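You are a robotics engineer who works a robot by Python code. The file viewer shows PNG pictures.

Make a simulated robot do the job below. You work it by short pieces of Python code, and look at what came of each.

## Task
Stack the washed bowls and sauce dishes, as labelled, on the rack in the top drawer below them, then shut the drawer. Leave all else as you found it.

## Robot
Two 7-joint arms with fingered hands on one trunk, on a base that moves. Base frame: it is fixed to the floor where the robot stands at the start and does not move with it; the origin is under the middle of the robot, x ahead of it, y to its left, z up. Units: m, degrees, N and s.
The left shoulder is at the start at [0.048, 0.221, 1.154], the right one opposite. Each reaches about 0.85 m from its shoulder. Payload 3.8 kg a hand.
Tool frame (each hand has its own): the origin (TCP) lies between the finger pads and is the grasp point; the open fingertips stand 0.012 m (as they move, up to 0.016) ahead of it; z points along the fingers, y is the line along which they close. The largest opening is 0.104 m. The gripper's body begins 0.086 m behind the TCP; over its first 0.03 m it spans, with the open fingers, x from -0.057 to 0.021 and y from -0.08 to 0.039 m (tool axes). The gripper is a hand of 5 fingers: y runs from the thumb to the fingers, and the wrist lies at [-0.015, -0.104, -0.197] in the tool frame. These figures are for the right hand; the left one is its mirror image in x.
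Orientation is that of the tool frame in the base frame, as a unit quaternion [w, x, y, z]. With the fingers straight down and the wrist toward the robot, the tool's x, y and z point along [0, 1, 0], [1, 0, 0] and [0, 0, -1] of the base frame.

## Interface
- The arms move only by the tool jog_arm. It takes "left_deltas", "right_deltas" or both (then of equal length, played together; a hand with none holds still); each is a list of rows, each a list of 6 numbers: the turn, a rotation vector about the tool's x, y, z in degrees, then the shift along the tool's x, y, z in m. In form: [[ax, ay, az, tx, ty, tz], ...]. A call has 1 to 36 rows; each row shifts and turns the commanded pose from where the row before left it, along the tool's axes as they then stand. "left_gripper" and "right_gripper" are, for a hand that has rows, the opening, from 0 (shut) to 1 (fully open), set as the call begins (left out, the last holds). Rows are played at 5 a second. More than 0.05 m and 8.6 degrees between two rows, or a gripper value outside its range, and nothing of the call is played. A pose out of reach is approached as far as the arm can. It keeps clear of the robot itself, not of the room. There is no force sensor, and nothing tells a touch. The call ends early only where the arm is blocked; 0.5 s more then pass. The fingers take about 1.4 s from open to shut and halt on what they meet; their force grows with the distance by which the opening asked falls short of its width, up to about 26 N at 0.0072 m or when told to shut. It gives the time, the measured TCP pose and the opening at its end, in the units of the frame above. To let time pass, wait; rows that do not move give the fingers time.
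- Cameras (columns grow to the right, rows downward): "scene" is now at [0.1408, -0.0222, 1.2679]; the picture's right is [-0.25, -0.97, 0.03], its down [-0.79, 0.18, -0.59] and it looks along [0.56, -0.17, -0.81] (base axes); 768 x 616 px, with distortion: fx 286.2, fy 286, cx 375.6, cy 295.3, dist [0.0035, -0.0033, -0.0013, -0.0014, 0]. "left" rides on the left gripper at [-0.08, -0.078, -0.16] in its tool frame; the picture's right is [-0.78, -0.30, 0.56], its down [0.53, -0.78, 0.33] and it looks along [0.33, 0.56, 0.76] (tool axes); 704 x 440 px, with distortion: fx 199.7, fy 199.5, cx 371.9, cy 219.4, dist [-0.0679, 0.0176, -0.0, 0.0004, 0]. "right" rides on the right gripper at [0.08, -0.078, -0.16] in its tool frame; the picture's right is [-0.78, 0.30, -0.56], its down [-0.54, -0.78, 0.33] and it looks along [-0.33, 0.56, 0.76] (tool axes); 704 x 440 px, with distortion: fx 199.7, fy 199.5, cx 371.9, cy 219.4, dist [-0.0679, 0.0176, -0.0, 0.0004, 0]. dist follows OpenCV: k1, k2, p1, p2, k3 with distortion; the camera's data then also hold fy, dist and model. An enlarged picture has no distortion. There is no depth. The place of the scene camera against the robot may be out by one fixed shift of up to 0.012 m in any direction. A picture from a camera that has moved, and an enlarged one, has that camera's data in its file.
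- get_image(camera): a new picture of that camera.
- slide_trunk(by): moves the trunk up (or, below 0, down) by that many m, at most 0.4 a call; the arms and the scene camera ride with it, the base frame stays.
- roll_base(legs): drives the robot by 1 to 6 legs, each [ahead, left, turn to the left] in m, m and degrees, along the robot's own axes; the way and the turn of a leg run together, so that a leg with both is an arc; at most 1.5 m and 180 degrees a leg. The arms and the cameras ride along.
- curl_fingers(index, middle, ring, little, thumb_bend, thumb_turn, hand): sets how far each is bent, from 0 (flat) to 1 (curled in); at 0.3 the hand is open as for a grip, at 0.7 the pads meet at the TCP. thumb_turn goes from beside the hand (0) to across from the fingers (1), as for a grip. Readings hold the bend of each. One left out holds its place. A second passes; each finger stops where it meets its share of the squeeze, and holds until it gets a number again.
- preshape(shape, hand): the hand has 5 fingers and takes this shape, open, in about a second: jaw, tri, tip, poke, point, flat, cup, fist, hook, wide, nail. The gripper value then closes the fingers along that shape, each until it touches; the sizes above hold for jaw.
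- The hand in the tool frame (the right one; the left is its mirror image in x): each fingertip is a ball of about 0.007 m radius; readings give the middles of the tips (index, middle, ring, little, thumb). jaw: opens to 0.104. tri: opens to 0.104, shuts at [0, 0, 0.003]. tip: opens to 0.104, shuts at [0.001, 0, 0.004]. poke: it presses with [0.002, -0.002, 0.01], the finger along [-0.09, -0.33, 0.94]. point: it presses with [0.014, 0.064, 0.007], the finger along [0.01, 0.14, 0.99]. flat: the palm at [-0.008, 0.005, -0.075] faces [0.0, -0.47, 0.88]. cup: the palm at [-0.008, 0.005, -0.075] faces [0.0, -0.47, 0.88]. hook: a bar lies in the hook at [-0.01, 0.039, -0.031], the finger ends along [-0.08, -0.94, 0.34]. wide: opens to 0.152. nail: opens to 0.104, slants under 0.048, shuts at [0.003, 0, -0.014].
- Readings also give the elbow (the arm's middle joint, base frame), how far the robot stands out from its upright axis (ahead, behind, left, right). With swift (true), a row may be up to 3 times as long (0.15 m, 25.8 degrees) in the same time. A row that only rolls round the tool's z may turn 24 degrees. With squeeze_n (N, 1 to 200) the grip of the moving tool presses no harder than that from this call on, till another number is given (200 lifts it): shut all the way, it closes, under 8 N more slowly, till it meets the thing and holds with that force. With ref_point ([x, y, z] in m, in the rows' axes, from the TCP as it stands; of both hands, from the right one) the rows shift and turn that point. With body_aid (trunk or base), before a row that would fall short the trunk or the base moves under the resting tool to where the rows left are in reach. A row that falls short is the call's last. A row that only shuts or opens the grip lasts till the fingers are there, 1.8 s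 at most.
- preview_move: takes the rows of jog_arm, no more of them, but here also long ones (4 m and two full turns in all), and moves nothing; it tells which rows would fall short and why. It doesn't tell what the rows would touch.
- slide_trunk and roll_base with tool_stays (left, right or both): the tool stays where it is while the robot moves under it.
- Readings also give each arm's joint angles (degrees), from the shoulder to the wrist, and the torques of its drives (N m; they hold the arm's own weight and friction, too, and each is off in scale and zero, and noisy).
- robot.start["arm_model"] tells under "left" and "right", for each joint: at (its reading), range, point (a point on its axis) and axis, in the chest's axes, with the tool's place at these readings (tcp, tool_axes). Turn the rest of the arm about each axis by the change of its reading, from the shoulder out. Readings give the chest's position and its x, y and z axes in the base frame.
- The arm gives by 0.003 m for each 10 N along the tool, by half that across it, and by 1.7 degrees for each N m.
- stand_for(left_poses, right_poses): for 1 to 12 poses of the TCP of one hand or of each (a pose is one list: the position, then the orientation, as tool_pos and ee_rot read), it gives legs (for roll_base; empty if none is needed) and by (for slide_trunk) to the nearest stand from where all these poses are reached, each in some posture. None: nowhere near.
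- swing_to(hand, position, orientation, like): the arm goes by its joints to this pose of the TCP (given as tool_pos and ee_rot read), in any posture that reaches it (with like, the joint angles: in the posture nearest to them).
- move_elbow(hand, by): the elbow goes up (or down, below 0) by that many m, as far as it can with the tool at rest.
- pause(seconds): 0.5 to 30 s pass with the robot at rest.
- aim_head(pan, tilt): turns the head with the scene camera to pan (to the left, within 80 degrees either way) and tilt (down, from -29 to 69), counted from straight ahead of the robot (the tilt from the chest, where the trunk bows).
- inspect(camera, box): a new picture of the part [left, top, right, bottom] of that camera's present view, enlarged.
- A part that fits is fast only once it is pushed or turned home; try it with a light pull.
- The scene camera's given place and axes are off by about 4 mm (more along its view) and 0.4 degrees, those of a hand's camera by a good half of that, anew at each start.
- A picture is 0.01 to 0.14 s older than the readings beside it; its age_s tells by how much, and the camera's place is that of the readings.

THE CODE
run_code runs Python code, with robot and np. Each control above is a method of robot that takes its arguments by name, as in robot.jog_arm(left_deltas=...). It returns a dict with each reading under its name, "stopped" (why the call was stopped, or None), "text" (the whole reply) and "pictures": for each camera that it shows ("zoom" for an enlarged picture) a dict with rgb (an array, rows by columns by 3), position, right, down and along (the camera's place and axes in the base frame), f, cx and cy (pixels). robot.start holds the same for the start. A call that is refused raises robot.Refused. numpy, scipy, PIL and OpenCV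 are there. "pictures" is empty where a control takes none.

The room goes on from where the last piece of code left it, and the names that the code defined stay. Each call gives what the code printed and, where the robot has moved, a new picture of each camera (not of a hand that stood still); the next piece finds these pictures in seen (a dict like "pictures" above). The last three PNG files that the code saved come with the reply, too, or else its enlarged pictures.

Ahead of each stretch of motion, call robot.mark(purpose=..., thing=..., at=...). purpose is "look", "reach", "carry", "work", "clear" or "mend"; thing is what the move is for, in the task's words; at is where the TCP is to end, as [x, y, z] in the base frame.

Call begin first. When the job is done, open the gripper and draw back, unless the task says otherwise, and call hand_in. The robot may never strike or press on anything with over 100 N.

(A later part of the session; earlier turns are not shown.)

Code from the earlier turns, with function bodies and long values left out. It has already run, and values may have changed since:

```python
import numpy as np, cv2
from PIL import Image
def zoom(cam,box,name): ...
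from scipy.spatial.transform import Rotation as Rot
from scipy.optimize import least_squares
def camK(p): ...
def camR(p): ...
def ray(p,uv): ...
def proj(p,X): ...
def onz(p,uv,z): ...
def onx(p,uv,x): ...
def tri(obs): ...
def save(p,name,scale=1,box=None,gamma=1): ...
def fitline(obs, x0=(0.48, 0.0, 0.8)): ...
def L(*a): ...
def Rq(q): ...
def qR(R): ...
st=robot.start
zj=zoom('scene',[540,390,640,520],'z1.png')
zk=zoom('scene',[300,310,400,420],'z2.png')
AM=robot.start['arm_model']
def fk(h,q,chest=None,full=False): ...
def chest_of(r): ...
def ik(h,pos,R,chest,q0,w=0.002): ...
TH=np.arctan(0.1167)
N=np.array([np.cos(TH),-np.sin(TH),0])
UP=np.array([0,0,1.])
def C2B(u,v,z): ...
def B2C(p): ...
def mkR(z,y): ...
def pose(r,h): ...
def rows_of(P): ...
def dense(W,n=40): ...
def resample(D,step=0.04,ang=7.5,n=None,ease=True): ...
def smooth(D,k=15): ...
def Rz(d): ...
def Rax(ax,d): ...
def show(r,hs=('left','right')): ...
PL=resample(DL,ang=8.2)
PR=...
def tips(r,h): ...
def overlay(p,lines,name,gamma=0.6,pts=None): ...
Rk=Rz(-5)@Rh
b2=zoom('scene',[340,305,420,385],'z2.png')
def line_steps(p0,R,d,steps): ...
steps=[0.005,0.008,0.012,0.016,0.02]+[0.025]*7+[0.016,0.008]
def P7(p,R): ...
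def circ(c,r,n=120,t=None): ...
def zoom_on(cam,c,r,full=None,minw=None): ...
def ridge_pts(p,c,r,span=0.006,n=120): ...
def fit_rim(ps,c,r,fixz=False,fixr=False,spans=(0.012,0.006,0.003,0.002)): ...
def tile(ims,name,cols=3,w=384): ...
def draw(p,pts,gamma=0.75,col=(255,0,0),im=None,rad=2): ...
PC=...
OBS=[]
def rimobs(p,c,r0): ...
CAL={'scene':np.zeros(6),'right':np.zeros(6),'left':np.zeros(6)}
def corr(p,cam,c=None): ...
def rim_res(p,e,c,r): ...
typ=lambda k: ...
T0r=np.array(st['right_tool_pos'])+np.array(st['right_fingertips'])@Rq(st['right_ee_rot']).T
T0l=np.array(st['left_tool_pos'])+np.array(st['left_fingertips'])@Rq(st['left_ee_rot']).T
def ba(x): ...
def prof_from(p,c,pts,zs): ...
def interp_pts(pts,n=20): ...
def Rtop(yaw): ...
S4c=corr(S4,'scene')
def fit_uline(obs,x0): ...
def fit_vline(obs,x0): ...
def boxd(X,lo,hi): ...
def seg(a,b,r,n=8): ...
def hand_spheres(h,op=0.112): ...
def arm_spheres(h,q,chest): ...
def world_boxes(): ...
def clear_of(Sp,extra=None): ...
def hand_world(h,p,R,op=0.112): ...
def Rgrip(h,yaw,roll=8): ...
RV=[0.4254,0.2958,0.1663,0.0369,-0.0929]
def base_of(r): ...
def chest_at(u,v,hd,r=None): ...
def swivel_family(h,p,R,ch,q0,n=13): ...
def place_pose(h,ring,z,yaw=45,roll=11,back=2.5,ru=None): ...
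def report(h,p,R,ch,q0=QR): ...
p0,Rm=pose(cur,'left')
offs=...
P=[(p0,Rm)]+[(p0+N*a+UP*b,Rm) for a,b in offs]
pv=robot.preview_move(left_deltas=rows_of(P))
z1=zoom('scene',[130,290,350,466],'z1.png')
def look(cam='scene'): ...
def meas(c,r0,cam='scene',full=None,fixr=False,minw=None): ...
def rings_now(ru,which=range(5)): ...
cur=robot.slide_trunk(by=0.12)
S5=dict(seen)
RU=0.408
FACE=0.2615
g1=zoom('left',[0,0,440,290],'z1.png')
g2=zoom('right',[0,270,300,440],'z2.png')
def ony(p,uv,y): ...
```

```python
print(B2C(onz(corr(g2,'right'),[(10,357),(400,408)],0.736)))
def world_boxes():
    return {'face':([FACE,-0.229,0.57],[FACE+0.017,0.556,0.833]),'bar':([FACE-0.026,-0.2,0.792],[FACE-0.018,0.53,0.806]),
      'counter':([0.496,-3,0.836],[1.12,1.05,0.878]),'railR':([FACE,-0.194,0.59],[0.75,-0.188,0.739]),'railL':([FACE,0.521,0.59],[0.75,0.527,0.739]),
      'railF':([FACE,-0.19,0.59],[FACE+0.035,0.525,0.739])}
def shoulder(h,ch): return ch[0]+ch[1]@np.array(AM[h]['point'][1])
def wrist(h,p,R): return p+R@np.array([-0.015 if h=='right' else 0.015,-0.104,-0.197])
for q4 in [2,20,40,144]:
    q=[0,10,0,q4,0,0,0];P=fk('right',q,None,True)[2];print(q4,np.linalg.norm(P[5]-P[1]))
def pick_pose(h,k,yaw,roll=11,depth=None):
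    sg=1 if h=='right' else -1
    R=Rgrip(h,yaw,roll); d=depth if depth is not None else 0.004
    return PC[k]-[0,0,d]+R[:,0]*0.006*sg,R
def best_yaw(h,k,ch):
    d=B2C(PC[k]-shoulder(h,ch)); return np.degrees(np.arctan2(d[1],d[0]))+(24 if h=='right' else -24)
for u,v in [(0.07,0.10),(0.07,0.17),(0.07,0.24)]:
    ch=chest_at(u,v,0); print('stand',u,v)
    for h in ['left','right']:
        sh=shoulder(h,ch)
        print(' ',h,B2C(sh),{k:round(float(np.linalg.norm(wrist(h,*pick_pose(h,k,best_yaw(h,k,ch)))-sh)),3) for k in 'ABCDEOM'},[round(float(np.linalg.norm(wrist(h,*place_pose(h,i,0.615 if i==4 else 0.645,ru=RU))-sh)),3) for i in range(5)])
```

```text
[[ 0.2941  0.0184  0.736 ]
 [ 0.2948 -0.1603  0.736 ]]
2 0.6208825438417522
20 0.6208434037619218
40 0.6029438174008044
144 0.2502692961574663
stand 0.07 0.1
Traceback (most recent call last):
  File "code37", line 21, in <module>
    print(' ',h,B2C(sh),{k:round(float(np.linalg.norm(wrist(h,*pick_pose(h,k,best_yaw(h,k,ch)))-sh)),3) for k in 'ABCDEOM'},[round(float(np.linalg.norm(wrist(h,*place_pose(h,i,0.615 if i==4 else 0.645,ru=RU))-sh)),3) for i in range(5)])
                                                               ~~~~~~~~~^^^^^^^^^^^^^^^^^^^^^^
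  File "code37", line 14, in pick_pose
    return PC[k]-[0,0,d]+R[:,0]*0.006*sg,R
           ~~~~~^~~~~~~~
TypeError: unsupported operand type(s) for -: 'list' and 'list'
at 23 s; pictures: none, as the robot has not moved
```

```python
RR0=lambda k: 0.0506 if k in 'DEFGP' else (0.0558 if k in 'BM' else 0.0554)
f=look()
x,q,p=meas(np.array([0.597,-0.372,0.935]),0.0554,full=f); PC['O']=x[:3]; print('O',B2C(x[:3]),x[3],q)
for k in 'ABCDEFGHIJKLMN':
    x,q,p=meas(PC[k],RR0(k),full=f); print(k,B2C(x[:3]-PC[k]),round(x[3],4),round(q,2))
for u,v in [(0.07,0.10),(0.07,0.17),(0.07,0.24)]:
    ch=chest_at(u,v,0); print('stand',u,v)
    for h in ['left','right']:
        sh=shoulder(h,ch)
        print(' ',h,B2C(sh),{k:round(float(np.linalg.norm(wrist(h,*pick_pose(h,k,best_yaw(h,k,ch)))-sh)),3) for k in 'ABCDEOM'},[round(float(np.linalg.norm(wrist(h,*place_pose(h,i,0.615 if i==4 else 0.645,ru=RU))-sh)),3) for i in range(5)])
Image.fromarray(f['rgb']).save('z1.png')
```

```text
O [ 0.6377 -0.3031  0.935 ] 0.05516491923655828 0.9416666666666667
A [-0.0007 -0.0011  0.    ] 0.0551 1.0
B [-0.0019 -0.0004  0.    ] 0.0555 1.0
C [-0.0012  0.0004  0.    ] 0.0551 1.0
D [-0.0006  0.0001  0.    ] 0.0504 0.94
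E [-0.0017 -0.0012  0.    ] 0.0504 0.97
F [-0.0027  0.      0.    ] 0.0504 0.99
G [-0.0023  0.0007  0.    ] 0.0504 1.0
H [-0.0021 -0.0007  0.    ] 0.0551 1.0
I [-0.002  -0.0014  0.    ] 0.0551 0.98
J [-0.0024 -0.0021  0.    ] 0.0551 1.0
K [-0.0027 -0.0032  0.    ] 0.0551 0.97
L [-0.002 -0.003  0.   ] 0.0551 1.0
M [-0.0012 -0.0036  0.    ] 0.0554 1.0
N [-0.0009 -0.004   0.    ] 0.0551 0.98
stand 0.07 0.1
  left [0.0866 0.3232 1.2786] {'A': 0.483, 'B': 0.682, 'C': 0.667, 'D': 0.582, 'E': 0.629, 'O': 0.779, 'M': 0.662} [0.567, 0.533, 0.529, 0.557, 0.633]
  right [ 0.0882 -0.119   1.2786] {'A': 0.597, 'B': 0.685, 'C': 0.569, 'D': 0.515, 'E': 0.725, 'O': 0.534, 'M': 0.967} [0.684, 0.61, 0.556, 0.528, 0.557]
stand 0.07 0.17
  left [0.0866 0.3932 1.2786] {'A': 0.495, 'B': 0.704, 'C': 0.705, 'D': 0.618, 'E': 0.638, 'O': 0.831, 'M': 0.627} [0.545, 0.527, 0.54, 0.583, 0.67]
  right [ 0.0882 -0.049   1.2786] {'A': 0.56, 'B': 0.667, 'C': 0.565, 'D': 0.505, 'E': 0.694, 'O': 0.558, 'M': 0.912} [0.642, 0.577, 0.537, 0.526, 0.571]
stand 0.07 0.24
  left [0.0866 0.4632 1.2786] {'A': 0.515, 'B': 0.732, 'C': 0.746, 'D': 0.659, 'E': 0.653, 'O': 0.886, 'M': 0.597} [0.531, 0.53, 0.56, 0.616, 0.712]
  right [0.0882 0.021  1.2786] {'A': 0.529, 'B': 0.655, 'C': 0.569, 'D': 0.502, 'E': 0.668, 'O': 0.589, 'M': 0.858} [0.604, 0.552, 0.527, 0.534, 0.594]
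at 23 s; pictures: z1.png
```

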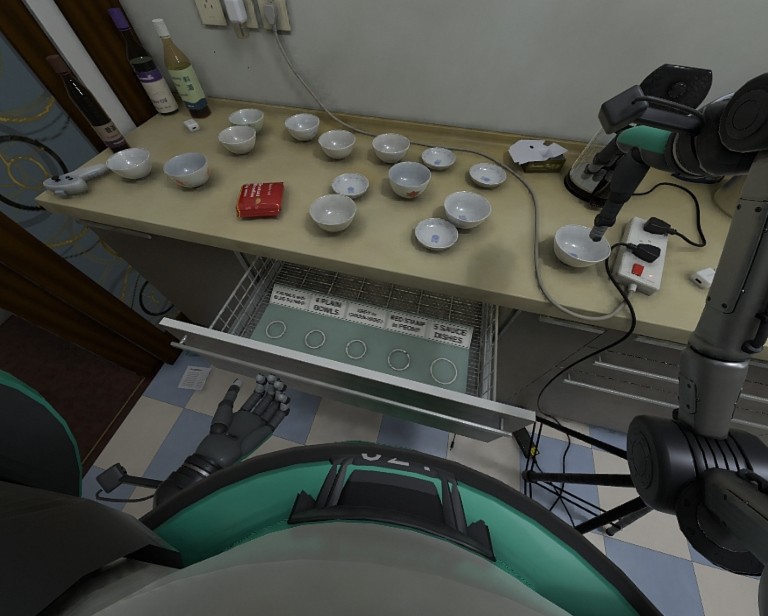

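```python
fs=look(); fr=look('right')
for k in 'ABCDEFGHIJKLMNO':
    p=zoom_on('scene',PC[k],RR0(k),fs); x,q,e=rimobs(corr(p,'scene'),PC[k],RR0(k)); OBS.append(('scene',k,p,e,x))
for k in 'BCDEFGO':
    p=zoom_on('right',PC[k],RR0(k),fr); x,q,e=rimobs(corr(p,'right'),PC[k],RR0(k)); print(k,B2C(x[:3]-PC[k]),x[3],q)
    if q>0.8: OBS.append(('right',k,p,e,x))
h1=zoom('scene',[215,355,315,435],'z1.png')
Tl=tips(cur,'left'); Image.fromarray(draw(corr(h1,'scene'),Tl,gamma=0.6)).save('z1.png'); print(proj(corr(h1,'scene'),Tl))
h2=zoom('scene',[560,150,660,250],'z2.png'); Tr=tips(cur,'right'); Image.fromarray(draw(corr(h2,'scene'),Tr,gamma=0.6)).save('z2.png'); print(proj(corr(h2,'scene'),Tr))
h3=zoom('right',[300,180,460,340],'z3.png'); Image.fromarray(draw(corr(h3,'right'),Tr,gamma=0.6)).save('z3.png'); print(proj(corr(h3,'right'),Tr))
```

```text
B [-0.0019 -0.0016  0.    ] 0.05567497910633512 1.0
C [-0.0017 -0.0007  0.    ] 0.055176662355698715 0.975
D [-0.0011 -0.0008  0.    ] 0.050546204942587165 0.9166666666666666
E [-0.001 -0.002  0.   ] 0.05057368607418143 0.9583333333333334
F [-0.0028 -0.0015  0.    ] 0.05046192524605014 0.9916666666666667
G [-0.0031 -0.0007  0.    ] 0.05045043611768284 1.0
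O [-0.0015 -0.0005  0.    ] 0.0550989907481976 0.8583333333333333
[[339.1912 165.9951]
 [425.7195 171.962 ]
 [474.0016 212.8613]
 [502.973  312.6459]
 [178.5018 206.7239]]
[[229.8358 143.9301]
 [299.6212 154.0553]
 [385.025  148.427 ]
 [512.9608  95.2804]
 [292.0622 505.0579]]
[[347.9651  71.4535]
 [377.7532  92.1866]
 [413.5882 108.9204]
 [471.0144 116.507 ]
 [258.5912 371.4869]]
at 23 s; pictures: z1.png, z2.png, z3.png
```

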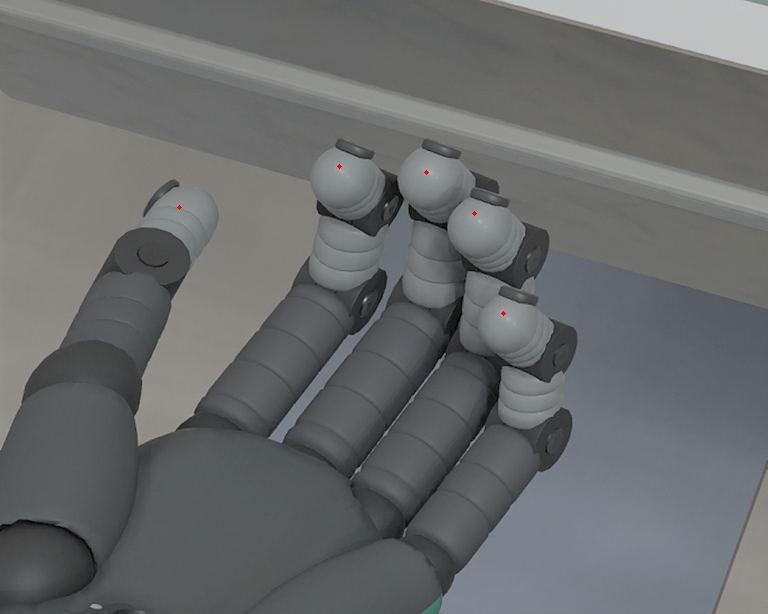

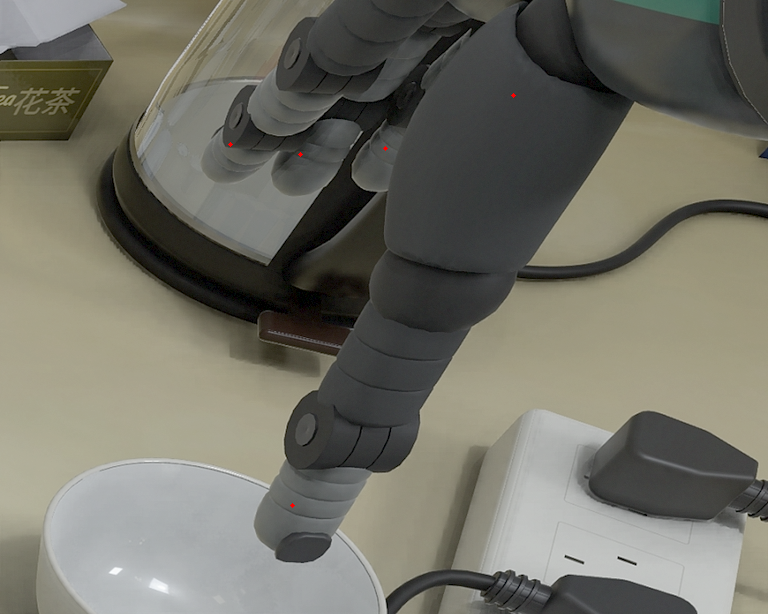

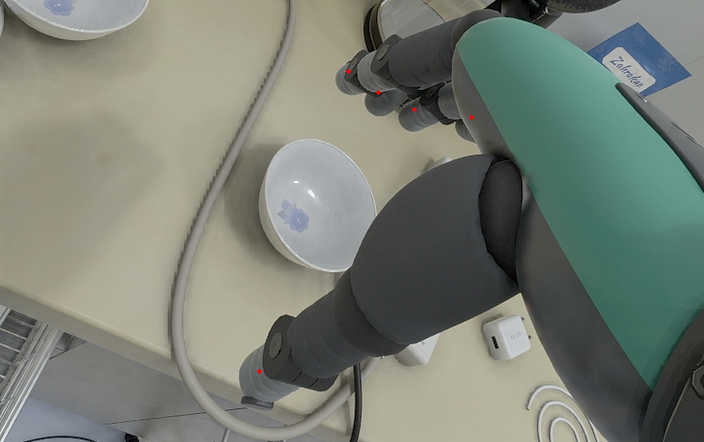

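```python
keys='ABCDEFGHIJKLMNO'
zr_=pose(cur,'right')[1][:,2]
TO=[('scene',zj,T0r[0],(245,130),-UP),('scene',zj,T0r[1],(297,147),-UP),('scene',zk,T0l[0],(492,222),-UP),('scene',zk,T0l[1],(447,208),-UP),('scene',b2,C2B(0.5044,0.205,0.8086),(565,252),UP)]
TO+=[('scene',h1,Tl[i],uv,UP) for i,uv in enumerate([(343,179),(430,181),(480,229),(508,328)])]
TO+=[('scene',h2,Tr[i],uv,zr_) for i,uv in [(0,(228,158)),(1,(300,168)),(2,(378,163)),(4,(290,522))]]
TO+=[('right',h3,Tr[i],uv,zr_) for i,uv in [(0,(351,79)),(1,(380,99)),(2,(414,116)),(4,(260,380))]]
SH=np.zeros(3)
def corr(p,cam,c=None,sh=None):
    c=CAL[cam] if c is None else c
    R=camR(p).T; U,_,Vt=np.linalg.svd(R); R=U@Vt
    R2=R@Rot.from_rotvec(np.radians(c[3:])).as_matrix()
    q=dict(p); q['position']=np.array(p['position'])+R@c[:3]; q['right'],q['down'],q['along']=R2.T
    if cam=='scene': q['position']=q['position']+(Rz(base_of(cur)[2])@SH if sh is None else sh)
    return q
x0=np.r_[CAL['scene'],CAL['right'],[0.935,0.0554,0.905,0.0506,0.9396,0.0558],0,0,0,0,np.concatenate([PC[k][:2] for k in keys])]
def ba(x):
    cs,cr,sh,e=x[:6],x[6:12],x[18:21],x[21]; o=[cs[:3]/[0.003,0.003,0.005],cs[3:]/0.3,cr[:3]/0.002,cr[3:]/0.2,sh/0.005,[e/0.003]]
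    for cam,k,p,ee,_ in OBS:
        t=typ(k);i=keys.index(k)
        o.append(rim_res(corr(p,cam,cs if cam=='scene' else cr,sh),ee[::4],np.r_[x[22+2*i:24+2*i],x[12+2*t]],x[13+2*t])/0.001)
    for cam,p,X,uv,dr in TO:
        q=corr(p,cam,cs if cam=='scene' else cr,sh);v=ray(q,uv);d=X+e*dr-q['position'];o.append((d-v*(d@v))/0.0012)
    return np.concatenate(o)
s=least_squares(ba,x0,loss='soft_l1',x_scale=np.r_[[.003]*3,[.3]*3,[.003]*3,[.3]*3,[.003]*(len(x0)-12)])
print(s.x[:6],s.x[6:12],s.x[12:18],s.x[18:22]); J=s.jac; print(np.sqrt(np.diag(np.linalg.inv(J.T@J)))[:22]); print(np.round(s.fun[-3*len(TO):].reshape(-1,3),1).T)
```

```text
[-0.0008 -0.0026 -0.0027  0.0542 -0.1785 -0.0504] [-0.0004 -0.0022 -0.0043 -0.101  -0.2339  0.1687] [0.9418 0.0545 0.9126 0.0498 0.9465 0.0549] [ 0.0024 -0.0047 -0.0053  0.0002]
[0.0026 0.0021 0.0025 0.046  0.0486 0.0739 0.0007 0.0005 0.0011 0.0741
 0.0677 0.0727 0.0011 0.0001 0.0011 0.0001 0.0011 0.0001 0.0016 0.0027
 0.003  0.0009]
[[-0.7 -0.1 -0.2 -0.6 -0.2 -0.  -0.7  0.4  0.2  0.1  0.2 -0.2  0.4  0.1
   0.1  0.3  1.5]
 [ 0.6  0.5 -0.7 -0.1 -0.5  0.1 -0.   0.5  0.3 -0.4 -0.  -1.1 -0.4  0.6
   0.5  0.2 -0. ]
 [-0.7 -0.3 -0.4 -0.5 -0.3  0.  -0.2  0.3  0.2  0.6  0.4  0.9  0.8 -0.3
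  -0.3  0.1  0.3]]
at 23 s; pictures: none, as the robot has not moved
```

```python
xBA=s.x.copy()
fl=look('left')
i1=zoom('left',[420,190,540,265],'z1.png'); i2=zoom('left',[570,70,704,155],'z2.png'); i3=zoom('left',[330,140,450,240],'z3.png')
for p,n,ks in [(i1,'z1.png','AEHI'),(i2,'z2.png','MN')]:
    im=None
    for k in ks[:1] if n=='z1.png' else ks:
        i=keys.index(k);t=typ(k)
        im=draw(p,circ(PC[k],RR0(k),16),gamma=0.6,im=im,rad=1)
        im=draw(p,circ(np.r_[xBA[22+2*i:24+2*i],xBA[12+2*t]],xBA[13+2*t],16),col=(0,255,0),im=im,rad=1)
    Image.fromarray(im).resize((1408,880),Image.LANCZOS).save(n)
Image.fromarray(draw(i3,Tl,gamma=0.6)).save('z3.png'); print(proj(i3,Tl))
```

```text
[[234.1946 349.8719]
 [182.4865 387.5736]
 [125.5514 437.149 ]
 [ 27.8702 501.3244]
 [303.0861 138.1681]]
at 23 s; pictures: z1.png, z2.png, z3.png
```

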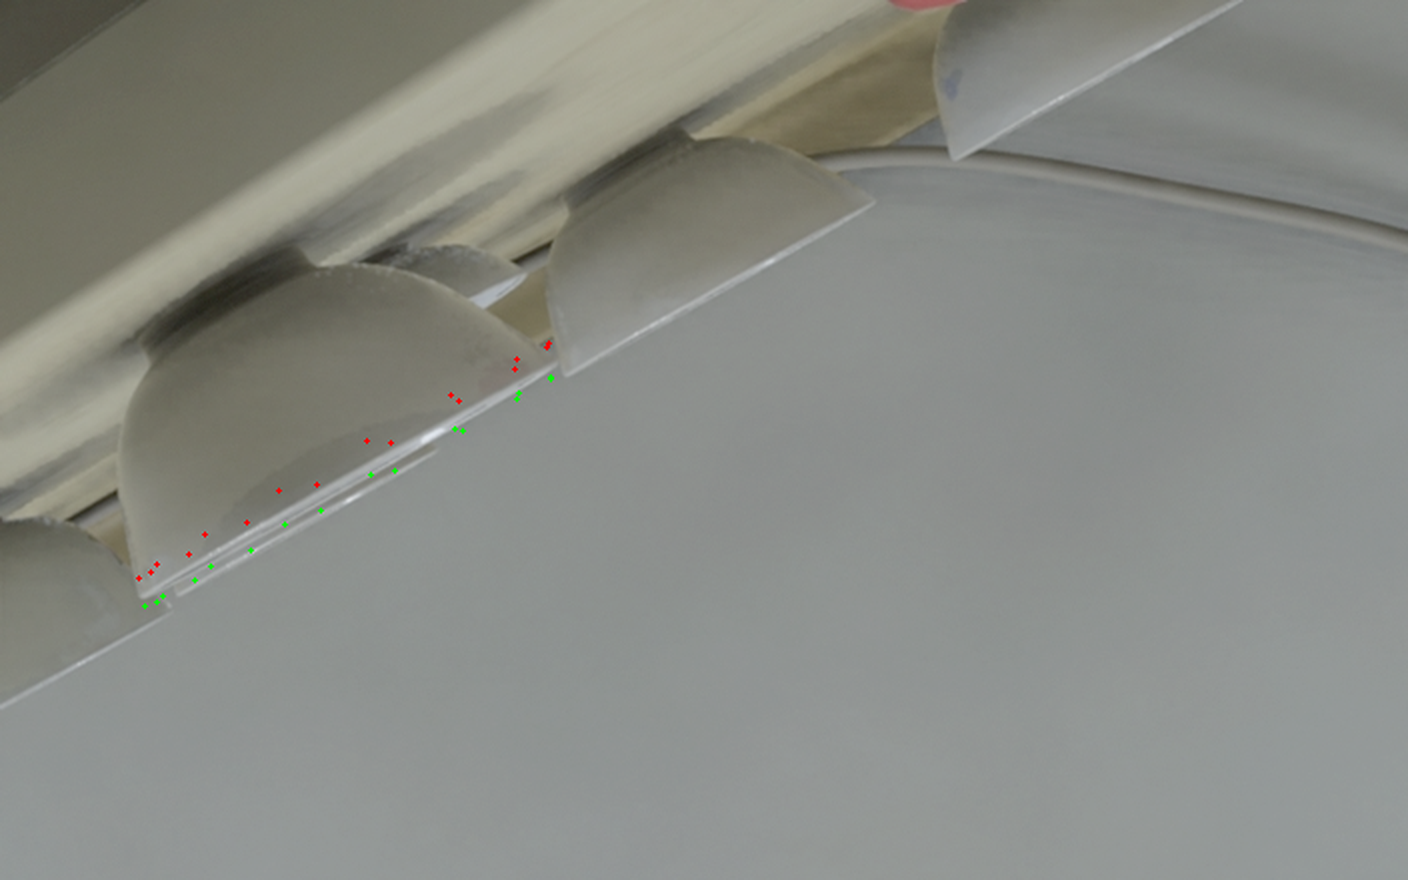

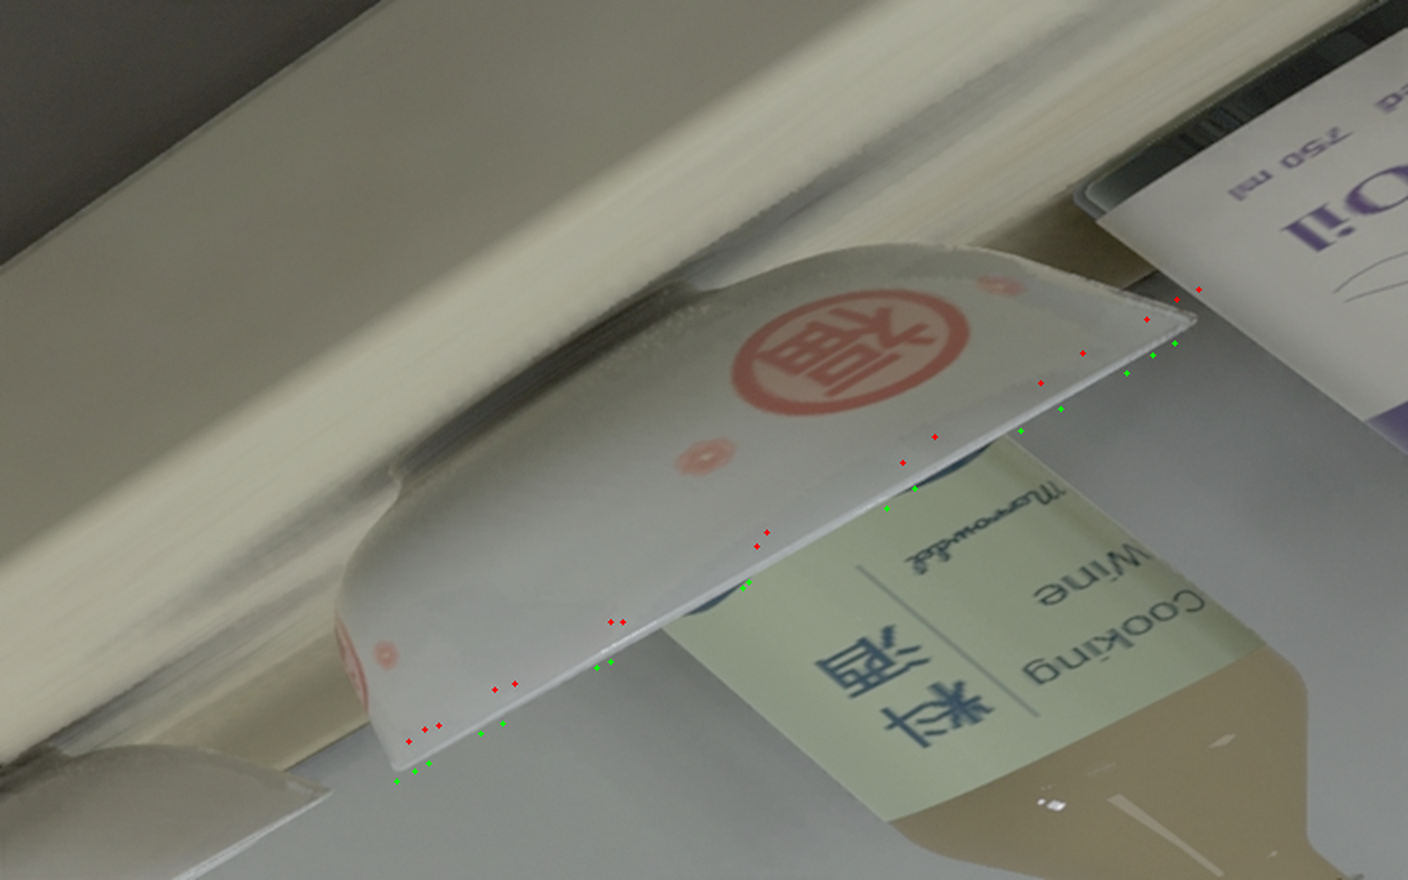

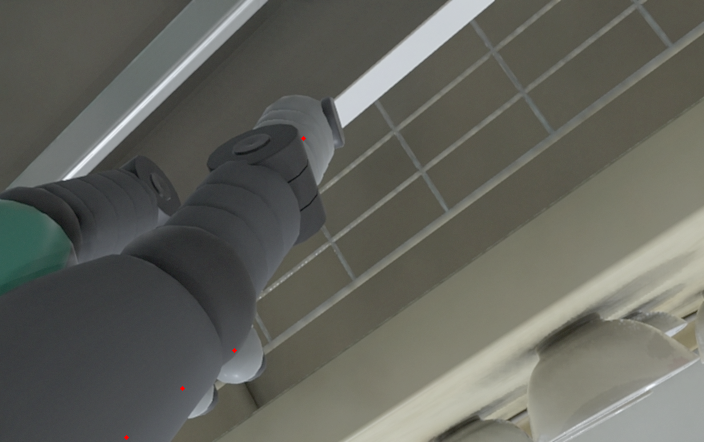

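```python
s=least_squares(lambda x:np.r_[ba(x),np.full(16,(x[12]-0.940)/0.0015)],xBA,loss='soft_l1',x_scale=np.r_[[.003]*3,[.3]*3,[.003]*3,[.3]*3,[.003]*(len(x0)-12)])
x=s.x; print(x[:6],x[6:12],x[12:18],x[18:22])
CAL['scene']=x[:6].copy();CAL['right']=x[6:12].copy();SH=x[18:21].copy()
ZT=[x[12],x[14],x[16]];RT=[x[13],x[15],x[17]]
RR0=lambda k:RT[typ(k)]
for i,k in enumerate(keys): PC[k]=np.r_[x[22+2*i:24+2*i],ZT[typ(k)]]
for k in 'PQR':
    o=np.array(S4c['position']);PC[k]=o+(PC[k]-o)*RR0(k)/(0.0506 if k=='P' else 0.0554);PC[k][2]=ZT[typ(k)]
print({k:B2C(PC[k]).round(3).tolist() for k in PC})
for i in [2,3,4]:
    c=C2B(RU,RV[i],0.603);r0=[0,0,0.028,0.030,0.035][i]
    ps=[corr(zoom_on('scene',c,r0,fs),'scene'),corr(zoom_on('right',c,r0,fr),'right')]
    xs=[fit_rim([p],c,r0,fixz=True,spans=(0.008,0.004,0.002))[0] for p in ps]
    X,e=tri([(p,proj(p,xx[:3])) for p,xx in zip(ps,xs)]); print(i,B2C(X),e,[xx[3] for xx in xs])
Image.fromarray(fs['rgb']).save('z1.png')
```

```text
[-0.0005 -0.0034 -0.002   0.0403 -0.1502 -0.0186] [-0.0008 -0.0019 -0.0029 -0.1178 -0.2353  0.1819] [0.9402 0.0546 0.9112 0.0498 0.945  0.0549] [ 0.0019 -0.0043 -0.0062  0.0008]
{'A': [0.606, 0.261, 0.94], 'B': [0.784, 0.11, 0.945], 'C': [0.696, -0.049, 0.94], 'D': [0.618, 0.01, 0.911], 'E': [0.749, 0.265, 0.911], 'F': [0.943, 0.048, 0.911], 'G': [0.892, -0.098, 0.911], 'H': [0.93, 0.193, 0.94], 'I': [0.911, 0.355, 0.94], 'J': [0.985, 0.499, 0.94], 'K': [0.975, 0.693, 0.94], 'L': [0.862, 0.663, 0.94], 'M': [0.677, 0.711, 0.945], 'N': [0.666, 0.892, 0.94], 'O': [0.634, -0.299, 0.94], 'P': [0.737, -0.738, 0.911], 'Q': [0.723, -0.931, 0.94], 'R': [0.578, -0.986, 0.94]}
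2 [0.4077 0.1661 0.6099] [0.0002, 0.0002] [np.float64(0.028168126944373383), np.float64(0.028234858389364067)]
3 [0.4079 0.0384 0.6092] [0.0003, 0.0003] [np.float64(0.03014977180133082), np.float64(0.030262646023995133)]
4 [ 0.408  -0.0903  0.606 ] [0.0002, 0.0002] [np.float64(0.03565763539724075), np.float64(0.03485244873537573)]
at 23 s; pictures: z1.png
```

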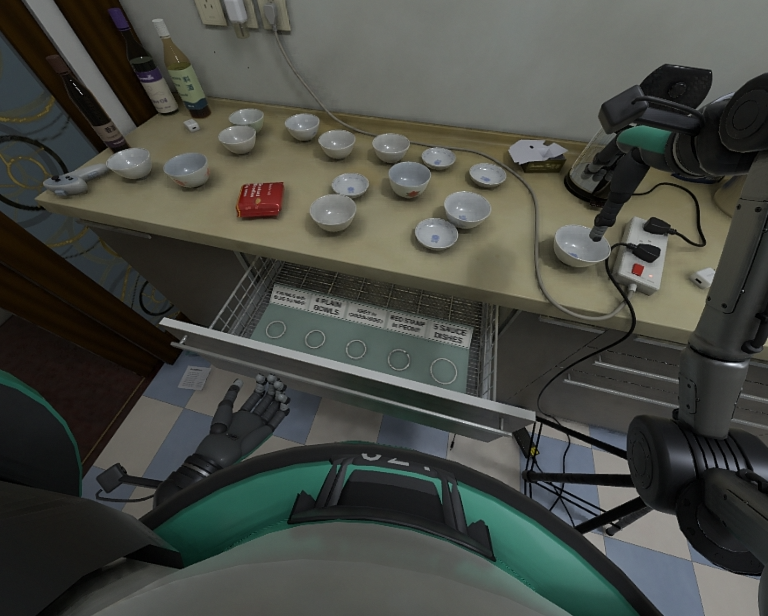

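```python
RV=[]
for i,v0 in enumerate([0.423,0.294,0.166,0.038,-0.09]):
    c=C2B(RU,v0,0.608);r0=[0.028,0.028,0.028,0.030,0.035][i]
    xx=fit_rim([corr(zoom_on('scene',c,r0,fs),'scene')],c,r0,fixz=True,spans=(0.008,0.004,0.002))[0]; RV.append(B2C(xx[:3])[1]); print(B2C(xx[:3]),xx[3])
ZC=0.884; ZM=0.605
def world_boxes():
    return {'face':([FACE,-0.226,0.575],[FACE+0.018,0.553,0.837]),'bar':([FACE-0.026,-0.2,0.792],[FACE-0.018,0.53,0.808]),
      'counter':([0.496,-3,0.84],[1.12,1.05,ZC]),'railR':([FACE,-0.194,0.59],[0.75,-0.186,0.745]),'railL':([FACE,0.519,0.59],[0.75,0.527,0.745]),
      'railF':([FACE,-0.19,0.59],[FACE+0.036,0.525,0.745])}
def jac(h,q,ch):
    p,R=fk(h,q,ch);J=np.zeros((6,7))
    for i in range(7):
        d=np.zeros(7);d[i]=0.01;p2,R2=fk(h,q+d,ch)
        J[:,i]=np.r_[p2-p,Rot.from_matrix(R2@R.T).as_rotvec()]/np.radians(0.01)
    return p,R,J
def emul(h,q,ch,P,sub=2,wj=np.ones(7)):
    q=np.array(q,float);rg=np.array(AM[h]['range']);Q=[q.copy()]
    off=P[0][0]-fk(h,q,ch)[0]
    D=dense(P,sub)
    for k,(pt,Rt) in enumerate(D[1:]):
        for it in range(2):
            p,R,J=jac(h,q,ch);e=np.r_[pt-off-p,Rot.from_matrix(Rt@R.T).as_rotvec()]
            Wi=np.diag(1/wj);dq=Wi@J.T@np.linalg.solve(J@Wi@J.T+1e-5*np.eye(6),e)
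            q=np.clip(q+np.degrees(dq),rg[:,0],rg[:,1])
        if (k+1)%sub==0: Q.append(q.copy())
    return np.array(Q)
ch0=chest_of(st)
print(emul('left',st['left_joint angles'],ch0,PL)[-1].round(),'actual [13.7, 54.8, -51.7, 111.9, -48.6, -35.4, -81.7]')
print(emul('right',st['right_joint angles'],ch0,PR)[-1].round(),'actual [29.5, 17.3, 1.8, 132.1, 12.7, -109.0, 14.1]')
Pp=line_steps(C2B(0.5289,0.25,0.839),Rk,-N,steps)
print(emul('left',[21.4,52.6,-52.8,110.5,-38.0,-36.2,-89.9],ch0,Pp)[-1].round(),'actual [-16.6, 79.0, -59.5, 136.8, -79.5, -63.6, -61.4]')
ch=chest_at(0.07,0.24,0)
for h,ring,z,yaw in [('right',0,0.654,45),('right',4,0.625,30),('left',1,0.654,45)]:
    print(h,ring); report(h,*place_pose(h,ring,z,yaw=yaw,ru=RU),ch)
for roll in [11,5,0]:
  for yaw in [-45,-30,-15,0,15,30,45]:
    p,R=place_pose('right',4,0.625,yaw=yaw,roll=roll,back=3,ru=RU); c=clear_of(hand_world('right',p,R,0.105)); print(roll,yaw,c['face'],c['railR'],c['railF'])
```

```text
[0.409  0.4226 0.608 ] 0.027939053024762194
[0.4089 0.2944 0.608 ] 0.027933750563298863
[0.4084 0.1663 0.608 ] 0.02798131015742114
[0.4082 0.0381 0.608 ] 0.029998895697268487
[ 0.4074 -0.0899  0.608 ] 0.03536406528771439
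[ 14.  55. -52. 112. -48. -35. -82.] actual [13.7, 54.8, -51.7, 111.9, -48.6, -35.4, -81.7]
[  30.    7.    5.  132.    4. -110.    5.] actual [29.5, 17.3, 1.8, 132.1, 12.7, -109.0, 14.1]
[-15.  79. -61. 137. -79. -63. -61.] actual [-16.6, 79.0, -59.5, 136.8, -79.5, -63.6, -61.4]
right 0
   -30 [ 11. -22. -24.  45.  11. -32. -25.] 0.01 elbow [0.16 0.14 1.02] face 0.034 ctr 0.08
   0 [ 16. -14. -44.  45.  20. -30.  -9.] 0.0 elbow [0.18 0.11 1.01] face 0.037 ctr 0.075
   30 [ 26.  -8. -69.  45.  29. -26.  12.] 0.0 elbow [0.22 0.09 1.02] face 0.047 ctr 0.07
   60 [ 38.  -6. -96.  45.  36. -20.  35.] 0.0 elbow [0.26 0.08 1.05] face 0.043 ctr 0.068
   90 [  50.  -10. -122.   45.   34.  -13.   66.] 0.0 elbow [0.29 0.1  1.08] face 0.044 ctr 0.069
   120 [  58.  -18. -146.   45.   13.   -9.  116.] 0.002 elbow [0.3  0.13 1.11] face 0.056 ctr 0.08
   150 [  58.  -18. -146.   45.   13.   -9.  115.] 0.048 elbow [0.3  0.13 1.11] face 0.056 ctr 0.08
right 4
   -30 [ 17.  -8.  64.  60.  18. -73. -94.] 0.0 elbow [0.18 0.03 1.  ] face 0.008 ctr 0.097
   0 [  5.   2.  38.  60.  40. -66. -81.] 0.0 elbow [ 0.13 -0.01  0.99] face -0.004 ctr 0.099
   30 [ -2.  17.  14.  60.  62. -55. -71.] 0.0 elbow [ 0.1  -0.07  1.  ] face -0.005 ctr 0.101
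   60 [ -3.  32. -12.  60.  85. -42. -66.] 0.0 elbow [ 0.1  -0.13  1.03] face 0.001 ctr 0.103
   90 [  7.  46. -44.  60. 115. -28. -70.] 0.0 elbow [ 0.13 -0.18  1.07] face 0.012 ctr 0.102
   120 [ 27.  53. -83.  60. 163. -19. -95.] 0.005 elbow [ 0.18 -0.19  1.1 ] face 0.02 ctr 0.097
   150 [ 28.  53. -84.  60. 163. -19. -95.] 0.07 elbow [ 0.18 -0.19  1.1 ] face 0.021 ctr 0.096
left 1
   -30 [ -5. -18.  11.  77.  23. -59. -66.] 0.0 elbow [0.08 0.38 1.  ] face 0.02 ctr 0.08
   0 [ -5.   1. -12.  77.  37. -51. -47.] 0.0 elbow [0.08 0.46 0.99] face 0.017 ctr 0.086
   30 [  4.  19. -37.  77.  48. -39. -29.] 0.0 elbow [0.12 0.54 1.  ] face 0.025 ctr 0.081
   60 [ 20.  31. -67.  77.  54. -25.  -8.] 0.0 elbow [0.18 0.59 1.03] face 0.045 ctr 0.075
   90 [  44.   33. -102.   77.   42.  -11.   30.] 0.0 elbow [0.25 0.6  1.08] face 0.044 ctr 0.068
   120 [  63.   24. -135.   77.  -40.  -11.  138.] 0.0 elbow [0.32 0.56 1.13] face 0.062 ctr 0.085
   150 [  69.   18. -146.   77.  -52.  -16.  160.] 0.051 elbow [0.34 0.54 1.15] face 0.056 ctr 0.078
11 -45 -0.002 0.009 0.018
11 -30 -0.009 0.014 0.016
11 -15 -0.008 0.023 0.018
11 0 0.001 0.022 0.024
11 15 0.016 0.013 0.034
11 30 0.014 0.006 0.044
11 45 0.016 -0.001 0.044
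5 -45 0.013 0.012 0.029
5 -30 0.002 0.018 0.024
5 -15 -0.002 0.029 0.023
5 0 0.001 0.034 0.025
5 15 0.011 0.025 0.032
5 30 0.005 0.018 0.036
5 45 0.003 0.01 0.035
0 -45 0.025 0.014 0.037
0 -30 0.01 0.021 0.03
0 -15 0.002 0.033 0.026
0 0 0.001 0.044 0.026
0 15 0.007 0.035 0.03
0 30 -0.003 0.028 0.028
0 45 -0.008 0.018 0.028
at 23 s; pictures: 246_zoom.png, 247_zoom.png, 248_zoom.png
```

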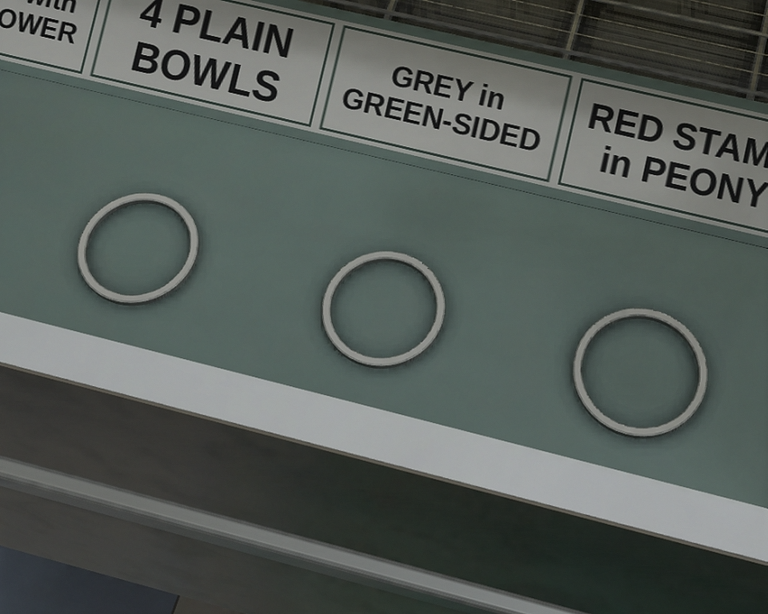

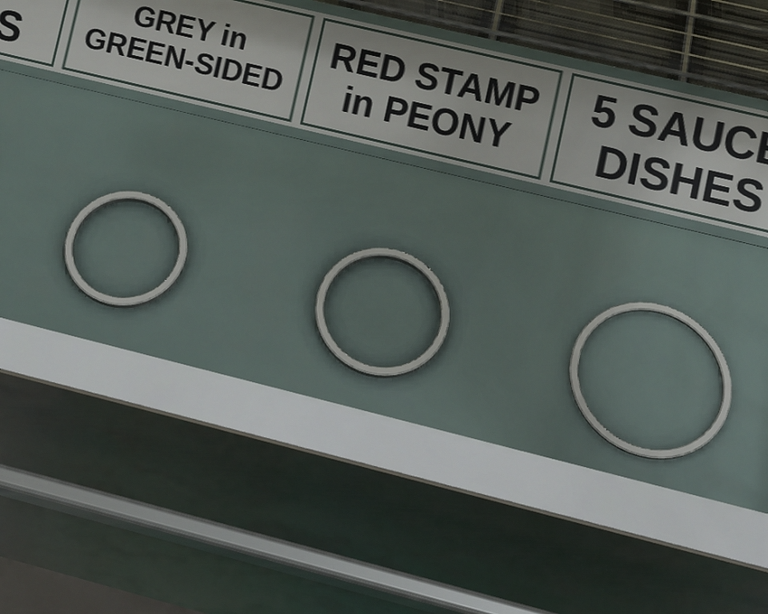

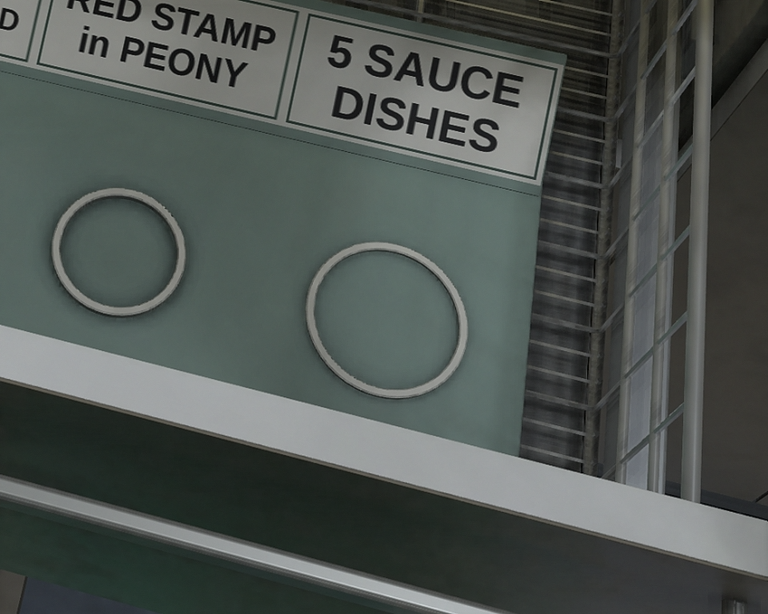

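```python
def Tb(b): return Rz(b[2]),np.array([b[0],b[1],0.])
def stand_b(u,v,hd): c=C2B(u,v,0); return np.array([c[0],c[1],hd-np.degrees(TH)])
def to_now(pR,bt,bn=None):
    bn=base_of(cur) if bn is None else bn
    Rt,tt=Tb(bt);Rn,tn=Tb(bn);M=Rn@Rt.T
    return M@(pR[0]-tt)+tn,M@pR[1]
def jpath(h,q0,q1,ch,p0,n=60,bulge=None):
    q0=np.array(q0,float);off=p0[0]-fk(h,q0,ch)[0];D=[]
    for s in np.linspace(0,1,n+1):
        q=q0+(q1-q0)*s
        if bulge is not None: q=q+np.array(bulge)*np.sin(np.pi*s)
        p,R=fk(h,q,ch);D.append((p+off*(1-s),R))
    D[0]=p0;return D
def check(h,P,q0,ch,op=0.12,extra=None,verbose=True):
    Q=emul(h,q0,ch,P);best={}
    for (p,R),q in zip(P,Q):
        for pre_,c in (('h.',clear_of(hand_world(h,p,R,op),extra)),('a.',clear_of(arm_spheres(h,q,ch),extra))):
            for k,v in c.items(): best[pre_+k]=min(best.get(pre_+k,9),v)
    if verbose: print(h,len(P)-1,'rows; end q',Q[-1].round(),'q6 min',Q[:,5].min().round(),'q4',Q[:,3].min().round(),Q[:,3].max().round(),{k:v for k,v in best.items() if v<0.05})
    return Q,best
B1=stand_b(0.07,0.24,0); chn=chest_of(cur)
pA,RA=pick_pose('left','A',-45); preA=to_now((pA+[0,0,0.075],RA),B1)
fam,_=swivel_family('left',*preA,chn,[30,30,-20,110,10,-100,0])
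for a,(q,e) in fam: print(a,q.round(),round(e,3))
q1=dict(fam)[45][0]
DL=jpath('left',cur['left_joint angles'],q1,chn,pose(cur,'left'),bulge=[10,0,0,5,0,0,0]); DL[-1]=preA
PL=resample(DL,ang=8.3); Q,b=check('left',PL,cur['left_joint angles'],chn)
print(np.array([B2C(p) for p,R in PL[::3]]))
pC,RC_=pick_pose('right','C',15); preC=to_now((pC+[0,0,0.09],RC_),B1)
PR=resample(dense([pose(cur,'right'),preC]),n=len(PL)-1); check('right',PR,cur['right_joint angles'],chn); print(B2C(preC[0]),B2C(preA[0]))
print(robot.preview_move(left_deltas=rows_of(PL),right_deltas=rows_of(PR))['text'])
```

```text
-30 [ 36. -22.   5.  86.  10. -98. -35.] 0.028
-15 [ 36. -17.   1.  86.  15. -97. -30.] 0.0
0 [ 36.  -7.  -9.  86.  27. -93. -21.] 0.0
15 [ 39.   4. -20.  86.  39. -88. -13.] 0.0
30 [ 44.  14. -31.  86.  50. -81.  -6.] 0.0
45 [ 51.  22. -44.  86.  60. -73.  -1.] 0.0
60 [ 60.  29. -58.  86.  70. -64.   4.] 0.0
75 [ 71.  33. -74.  86.  80. -55.   7.] 0.0
90 [ 84.  35. -92.  86.  91. -45.   8.] 0.0
105 [  97.   33. -110.   86.  103.  -36.    6.] 0.0
120 [ 108.   27. -126.   86.  121.  -27.   -1.] 0.0
135 [ 117.   20. -140.   86.  148.  -20.  -18.] 0.0
150 [ 120.   17. -145.   86.  163.  -18.  -29.] 0.029
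left 23 rows; end q [ 37.  -7. -10.  86.  27. -93. -21.] q6 min -93.0 q4 86.0 130.0 {'h.face': 0.001, 'h.bar': 0.031, 'h.counter': -0.01}
[[0.2013 0.25   0.9324]
 [0.2826 0.3004 0.9242]
 [0.3602 0.3378 0.9243]
 [0.4232 0.3466 0.9252]
 [0.4729 0.3245 0.9251]
 [0.5081 0.2731 0.9288]
 [0.5271 0.1992 0.9451]
 [0.5309 0.1132 0.9841]]
right 23 rows; end q [ 46.  19.   1.  70.  36. -84. -16.] q6 min -104.0 q4 70.0 126.0 {}
[ 0.6542 -0.2148  1.0273] [0.5281 0.0724 1.0123]
every row is in reach
left fingertips at the last pose, as now bent (base frame): [[0.554, -0.016, 1.031], [0.569, -0.007, 1.022], [0.577, 0.011, 1.023], [0.586, 0.033, 1.034], [0.54, -0.051, 1.063]]
right fingertips at the last pose, as now bent (base frame): [[0.68, -0.269, 1.025], [0.685, -0.284, 1.021], [0.689, -0.301, 1.021], [0.692, -0.32, 1.037], [0.568, -0.305, 1.025]]
at 23 s; pictures: scene
```

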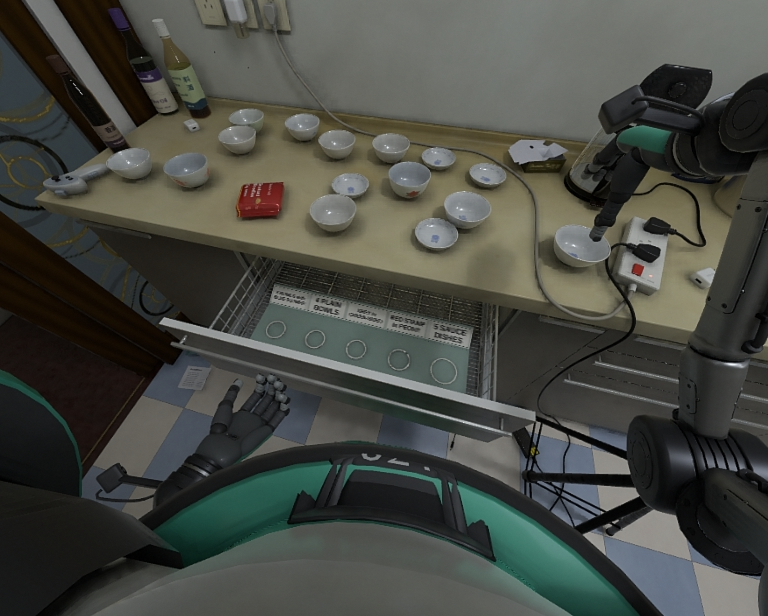

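```python
from scipy.interpolate import CubicSpline
def bez(pts,s):
    pts=np.array(pts,float)
    while len(pts)>1: pts=pts[:-1]*(1-s)+pts[1:]*s
    return pts[0]
ctrl=[pose(cur,'left')[0],C2B(0.24,0.28,1.04),C2B(0.45,0.30,1.06),preA[0]]
DL2=[(bez(ctrl,s),d[1]) for s,d in zip(np.linspace(0,1,len(DL)),DL)]
PL=resample(DL2,ang=8.3); Q,b=check('left',PL,cur['left_joint angles'],chn)
PR=resample(dense([pose(cur,'right'),preC]),n=len(PL)-1)
pv=robot.preview_move(left_deltas=rows_of(PL),right_deltas=rows_of(PR))['text'];print(pv)
if 'fall short' not in pv and min(b.values())>0.025:
    robot.mark(purpose='reach',thing='plain bowl',at=[float(x) for x in preA[0]])
    cur=robot.jog_arm(left_deltas=rows_of(PL),right_deltas=rows_of(PR)); show(cur)
```

```text
left 23 rows; end q [ 36. -21.   4.  86.  11. -97. -33.] q6 min -100.0 q4 86.0 144.0 {'h.face': 0.04, 'h.bar': 0.048}
left hand would fall short: row 7, 8 (row 7: joint 4 at its end (1 is at the shoulder); short by 0.012 m and 5.0 degrees; another posture of the arm reaches the last pose; with body_aid the robot looks for a place from which the rows are in reach)
left fingertips at the last pose, as now bent (base frame): [[0.554, -0.016, 1.031], [0.569, -0.007, 1.023], [0.577, 0.01, 1.023], [0.585, 0.033, 1.034], [0.54, -0.051, 1.063]]
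right fingertips at the last pose, as now bent (base frame): [[0.68, -0.269, 1.025], [0.685, -0.284, 1.021], [0.689, -0.301, 1.021], [0.692, -0.32, 1.037], [0.568, -0.305, 1.025]]
at 23 s; pictures: scene
```

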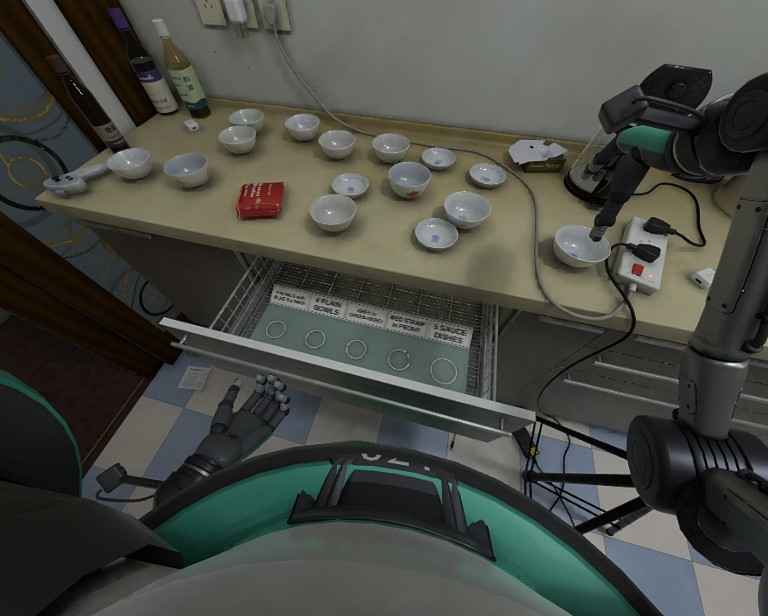

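```python
res=[]
for c1 in [(0.30,0.30,0.98),(0.33,0.36,0.99),(0.36,0.28,1.0),(0.30,0.40,1.0),(0.40,0.32,0.98)]:
  for c2 in [(0.50,0.30,1.04),(0.56,0.36,1.04),(0.56,0.2,1.04)]:
    ctrl=[pose(cur,'left')[0],C2B(*c1),C2B(*c2),preA[0]]
    DL2=[(bez(ctrl,s),d[1]) for s,d in zip(np.linspace(0,1,len(DL)),DL)]
    PLx=resample(DL2,ang=8.3); Q,b=check('left',PLx,cur['left_joint angles'],chn,verbose=False)
    print(c1,c2,len(PLx),Q[:,3].max().round(),min(b.values()),Q[-1].round()); res.append((c1,c2,PLx))
```

```text
(0.3, 0.3, 0.98) (0.5, 0.3, 1.04) 24 137.0 0.033 [ 36. -19.   2.  86.  14. -97. -31.]
(0.3, 0.3, 0.98) (0.56, 0.36, 1.04) 24 136.0 0.032 [ 36. -15.  -2.  86.  18. -96. -28.]
(0.3, 0.3, 0.98) (0.56, 0.2, 1.04) 24 135.0 0.032 [ 36. -23.   6.  86.   8. -97. -35.]
(0.33, 0.36, 0.99) (0.5, 0.3, 1.04) 24 137.0 0.032 [ 36. -15.  -2.  86.  19. -96. -28.]
(0.33, 0.36, 0.99) (0.56, 0.36, 1.04) 24 136.0 0.031 [ 36. -11.  -5.  86.  22. -95. -25.]
(0.33, 0.36, 0.99) (0.56, 0.2, 1.04) 24 136.0 0.031 [ 36. -20.   3.  86.  12. -97. -33.]
(0.36, 0.28, 1.0) (0.5, 0.3, 1.04) 24 135.0 0.031 [ 36. -21.   4.  86.  11. -97. -33.]
(0.36, 0.28, 1.0) (0.56, 0.36, 1.04) 24 135.0 0.031 [ 36. -18.   1.  86.  15. -97. -31.]
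(0.36, 0.28, 1.0) (0.56, 0.2, 1.04) 24 135.0 0.031 [ 36. -23.   7.  86.   8. -98. -36.]
(0.3, 0.4, 1.0) (0.5, 0.3, 1.04) 24 140.0 0.037 [ 36. -11.  -6.  86.  23. -94. -24.]
(0.3, 0.4, 1.0) (0.56, 0.36, 1.04) 24 138.0 0.036 [ 37.  -7.  -9.  86.  27. -93. -22.]
(0.3, 0.4, 1.0) (0.56, 0.2, 1.04) 24 138.0 0.036 [ 36. -18.   1.  86.  15. -96. -30.]
(0.4, 0.32, 0.98) (0.5, 0.3, 1.04) 24 133.0 0.025 [ 36. -18.   1.  86.  14. -97. -31.]
(0.4, 0.32, 0.98) (0.56, 0.36, 1.04) 24 133.0 0.025 [ 36. -16.  -1.  86.  17. -96. -28.]
(0.4, 0.32, 0.98) (0.56, 0.2, 1.04) 24 133.0 0.025 [ 36. -23.   6.  86.   9. -97. -35.]
at 23 s; pictures: none, as the robot has not moved
```

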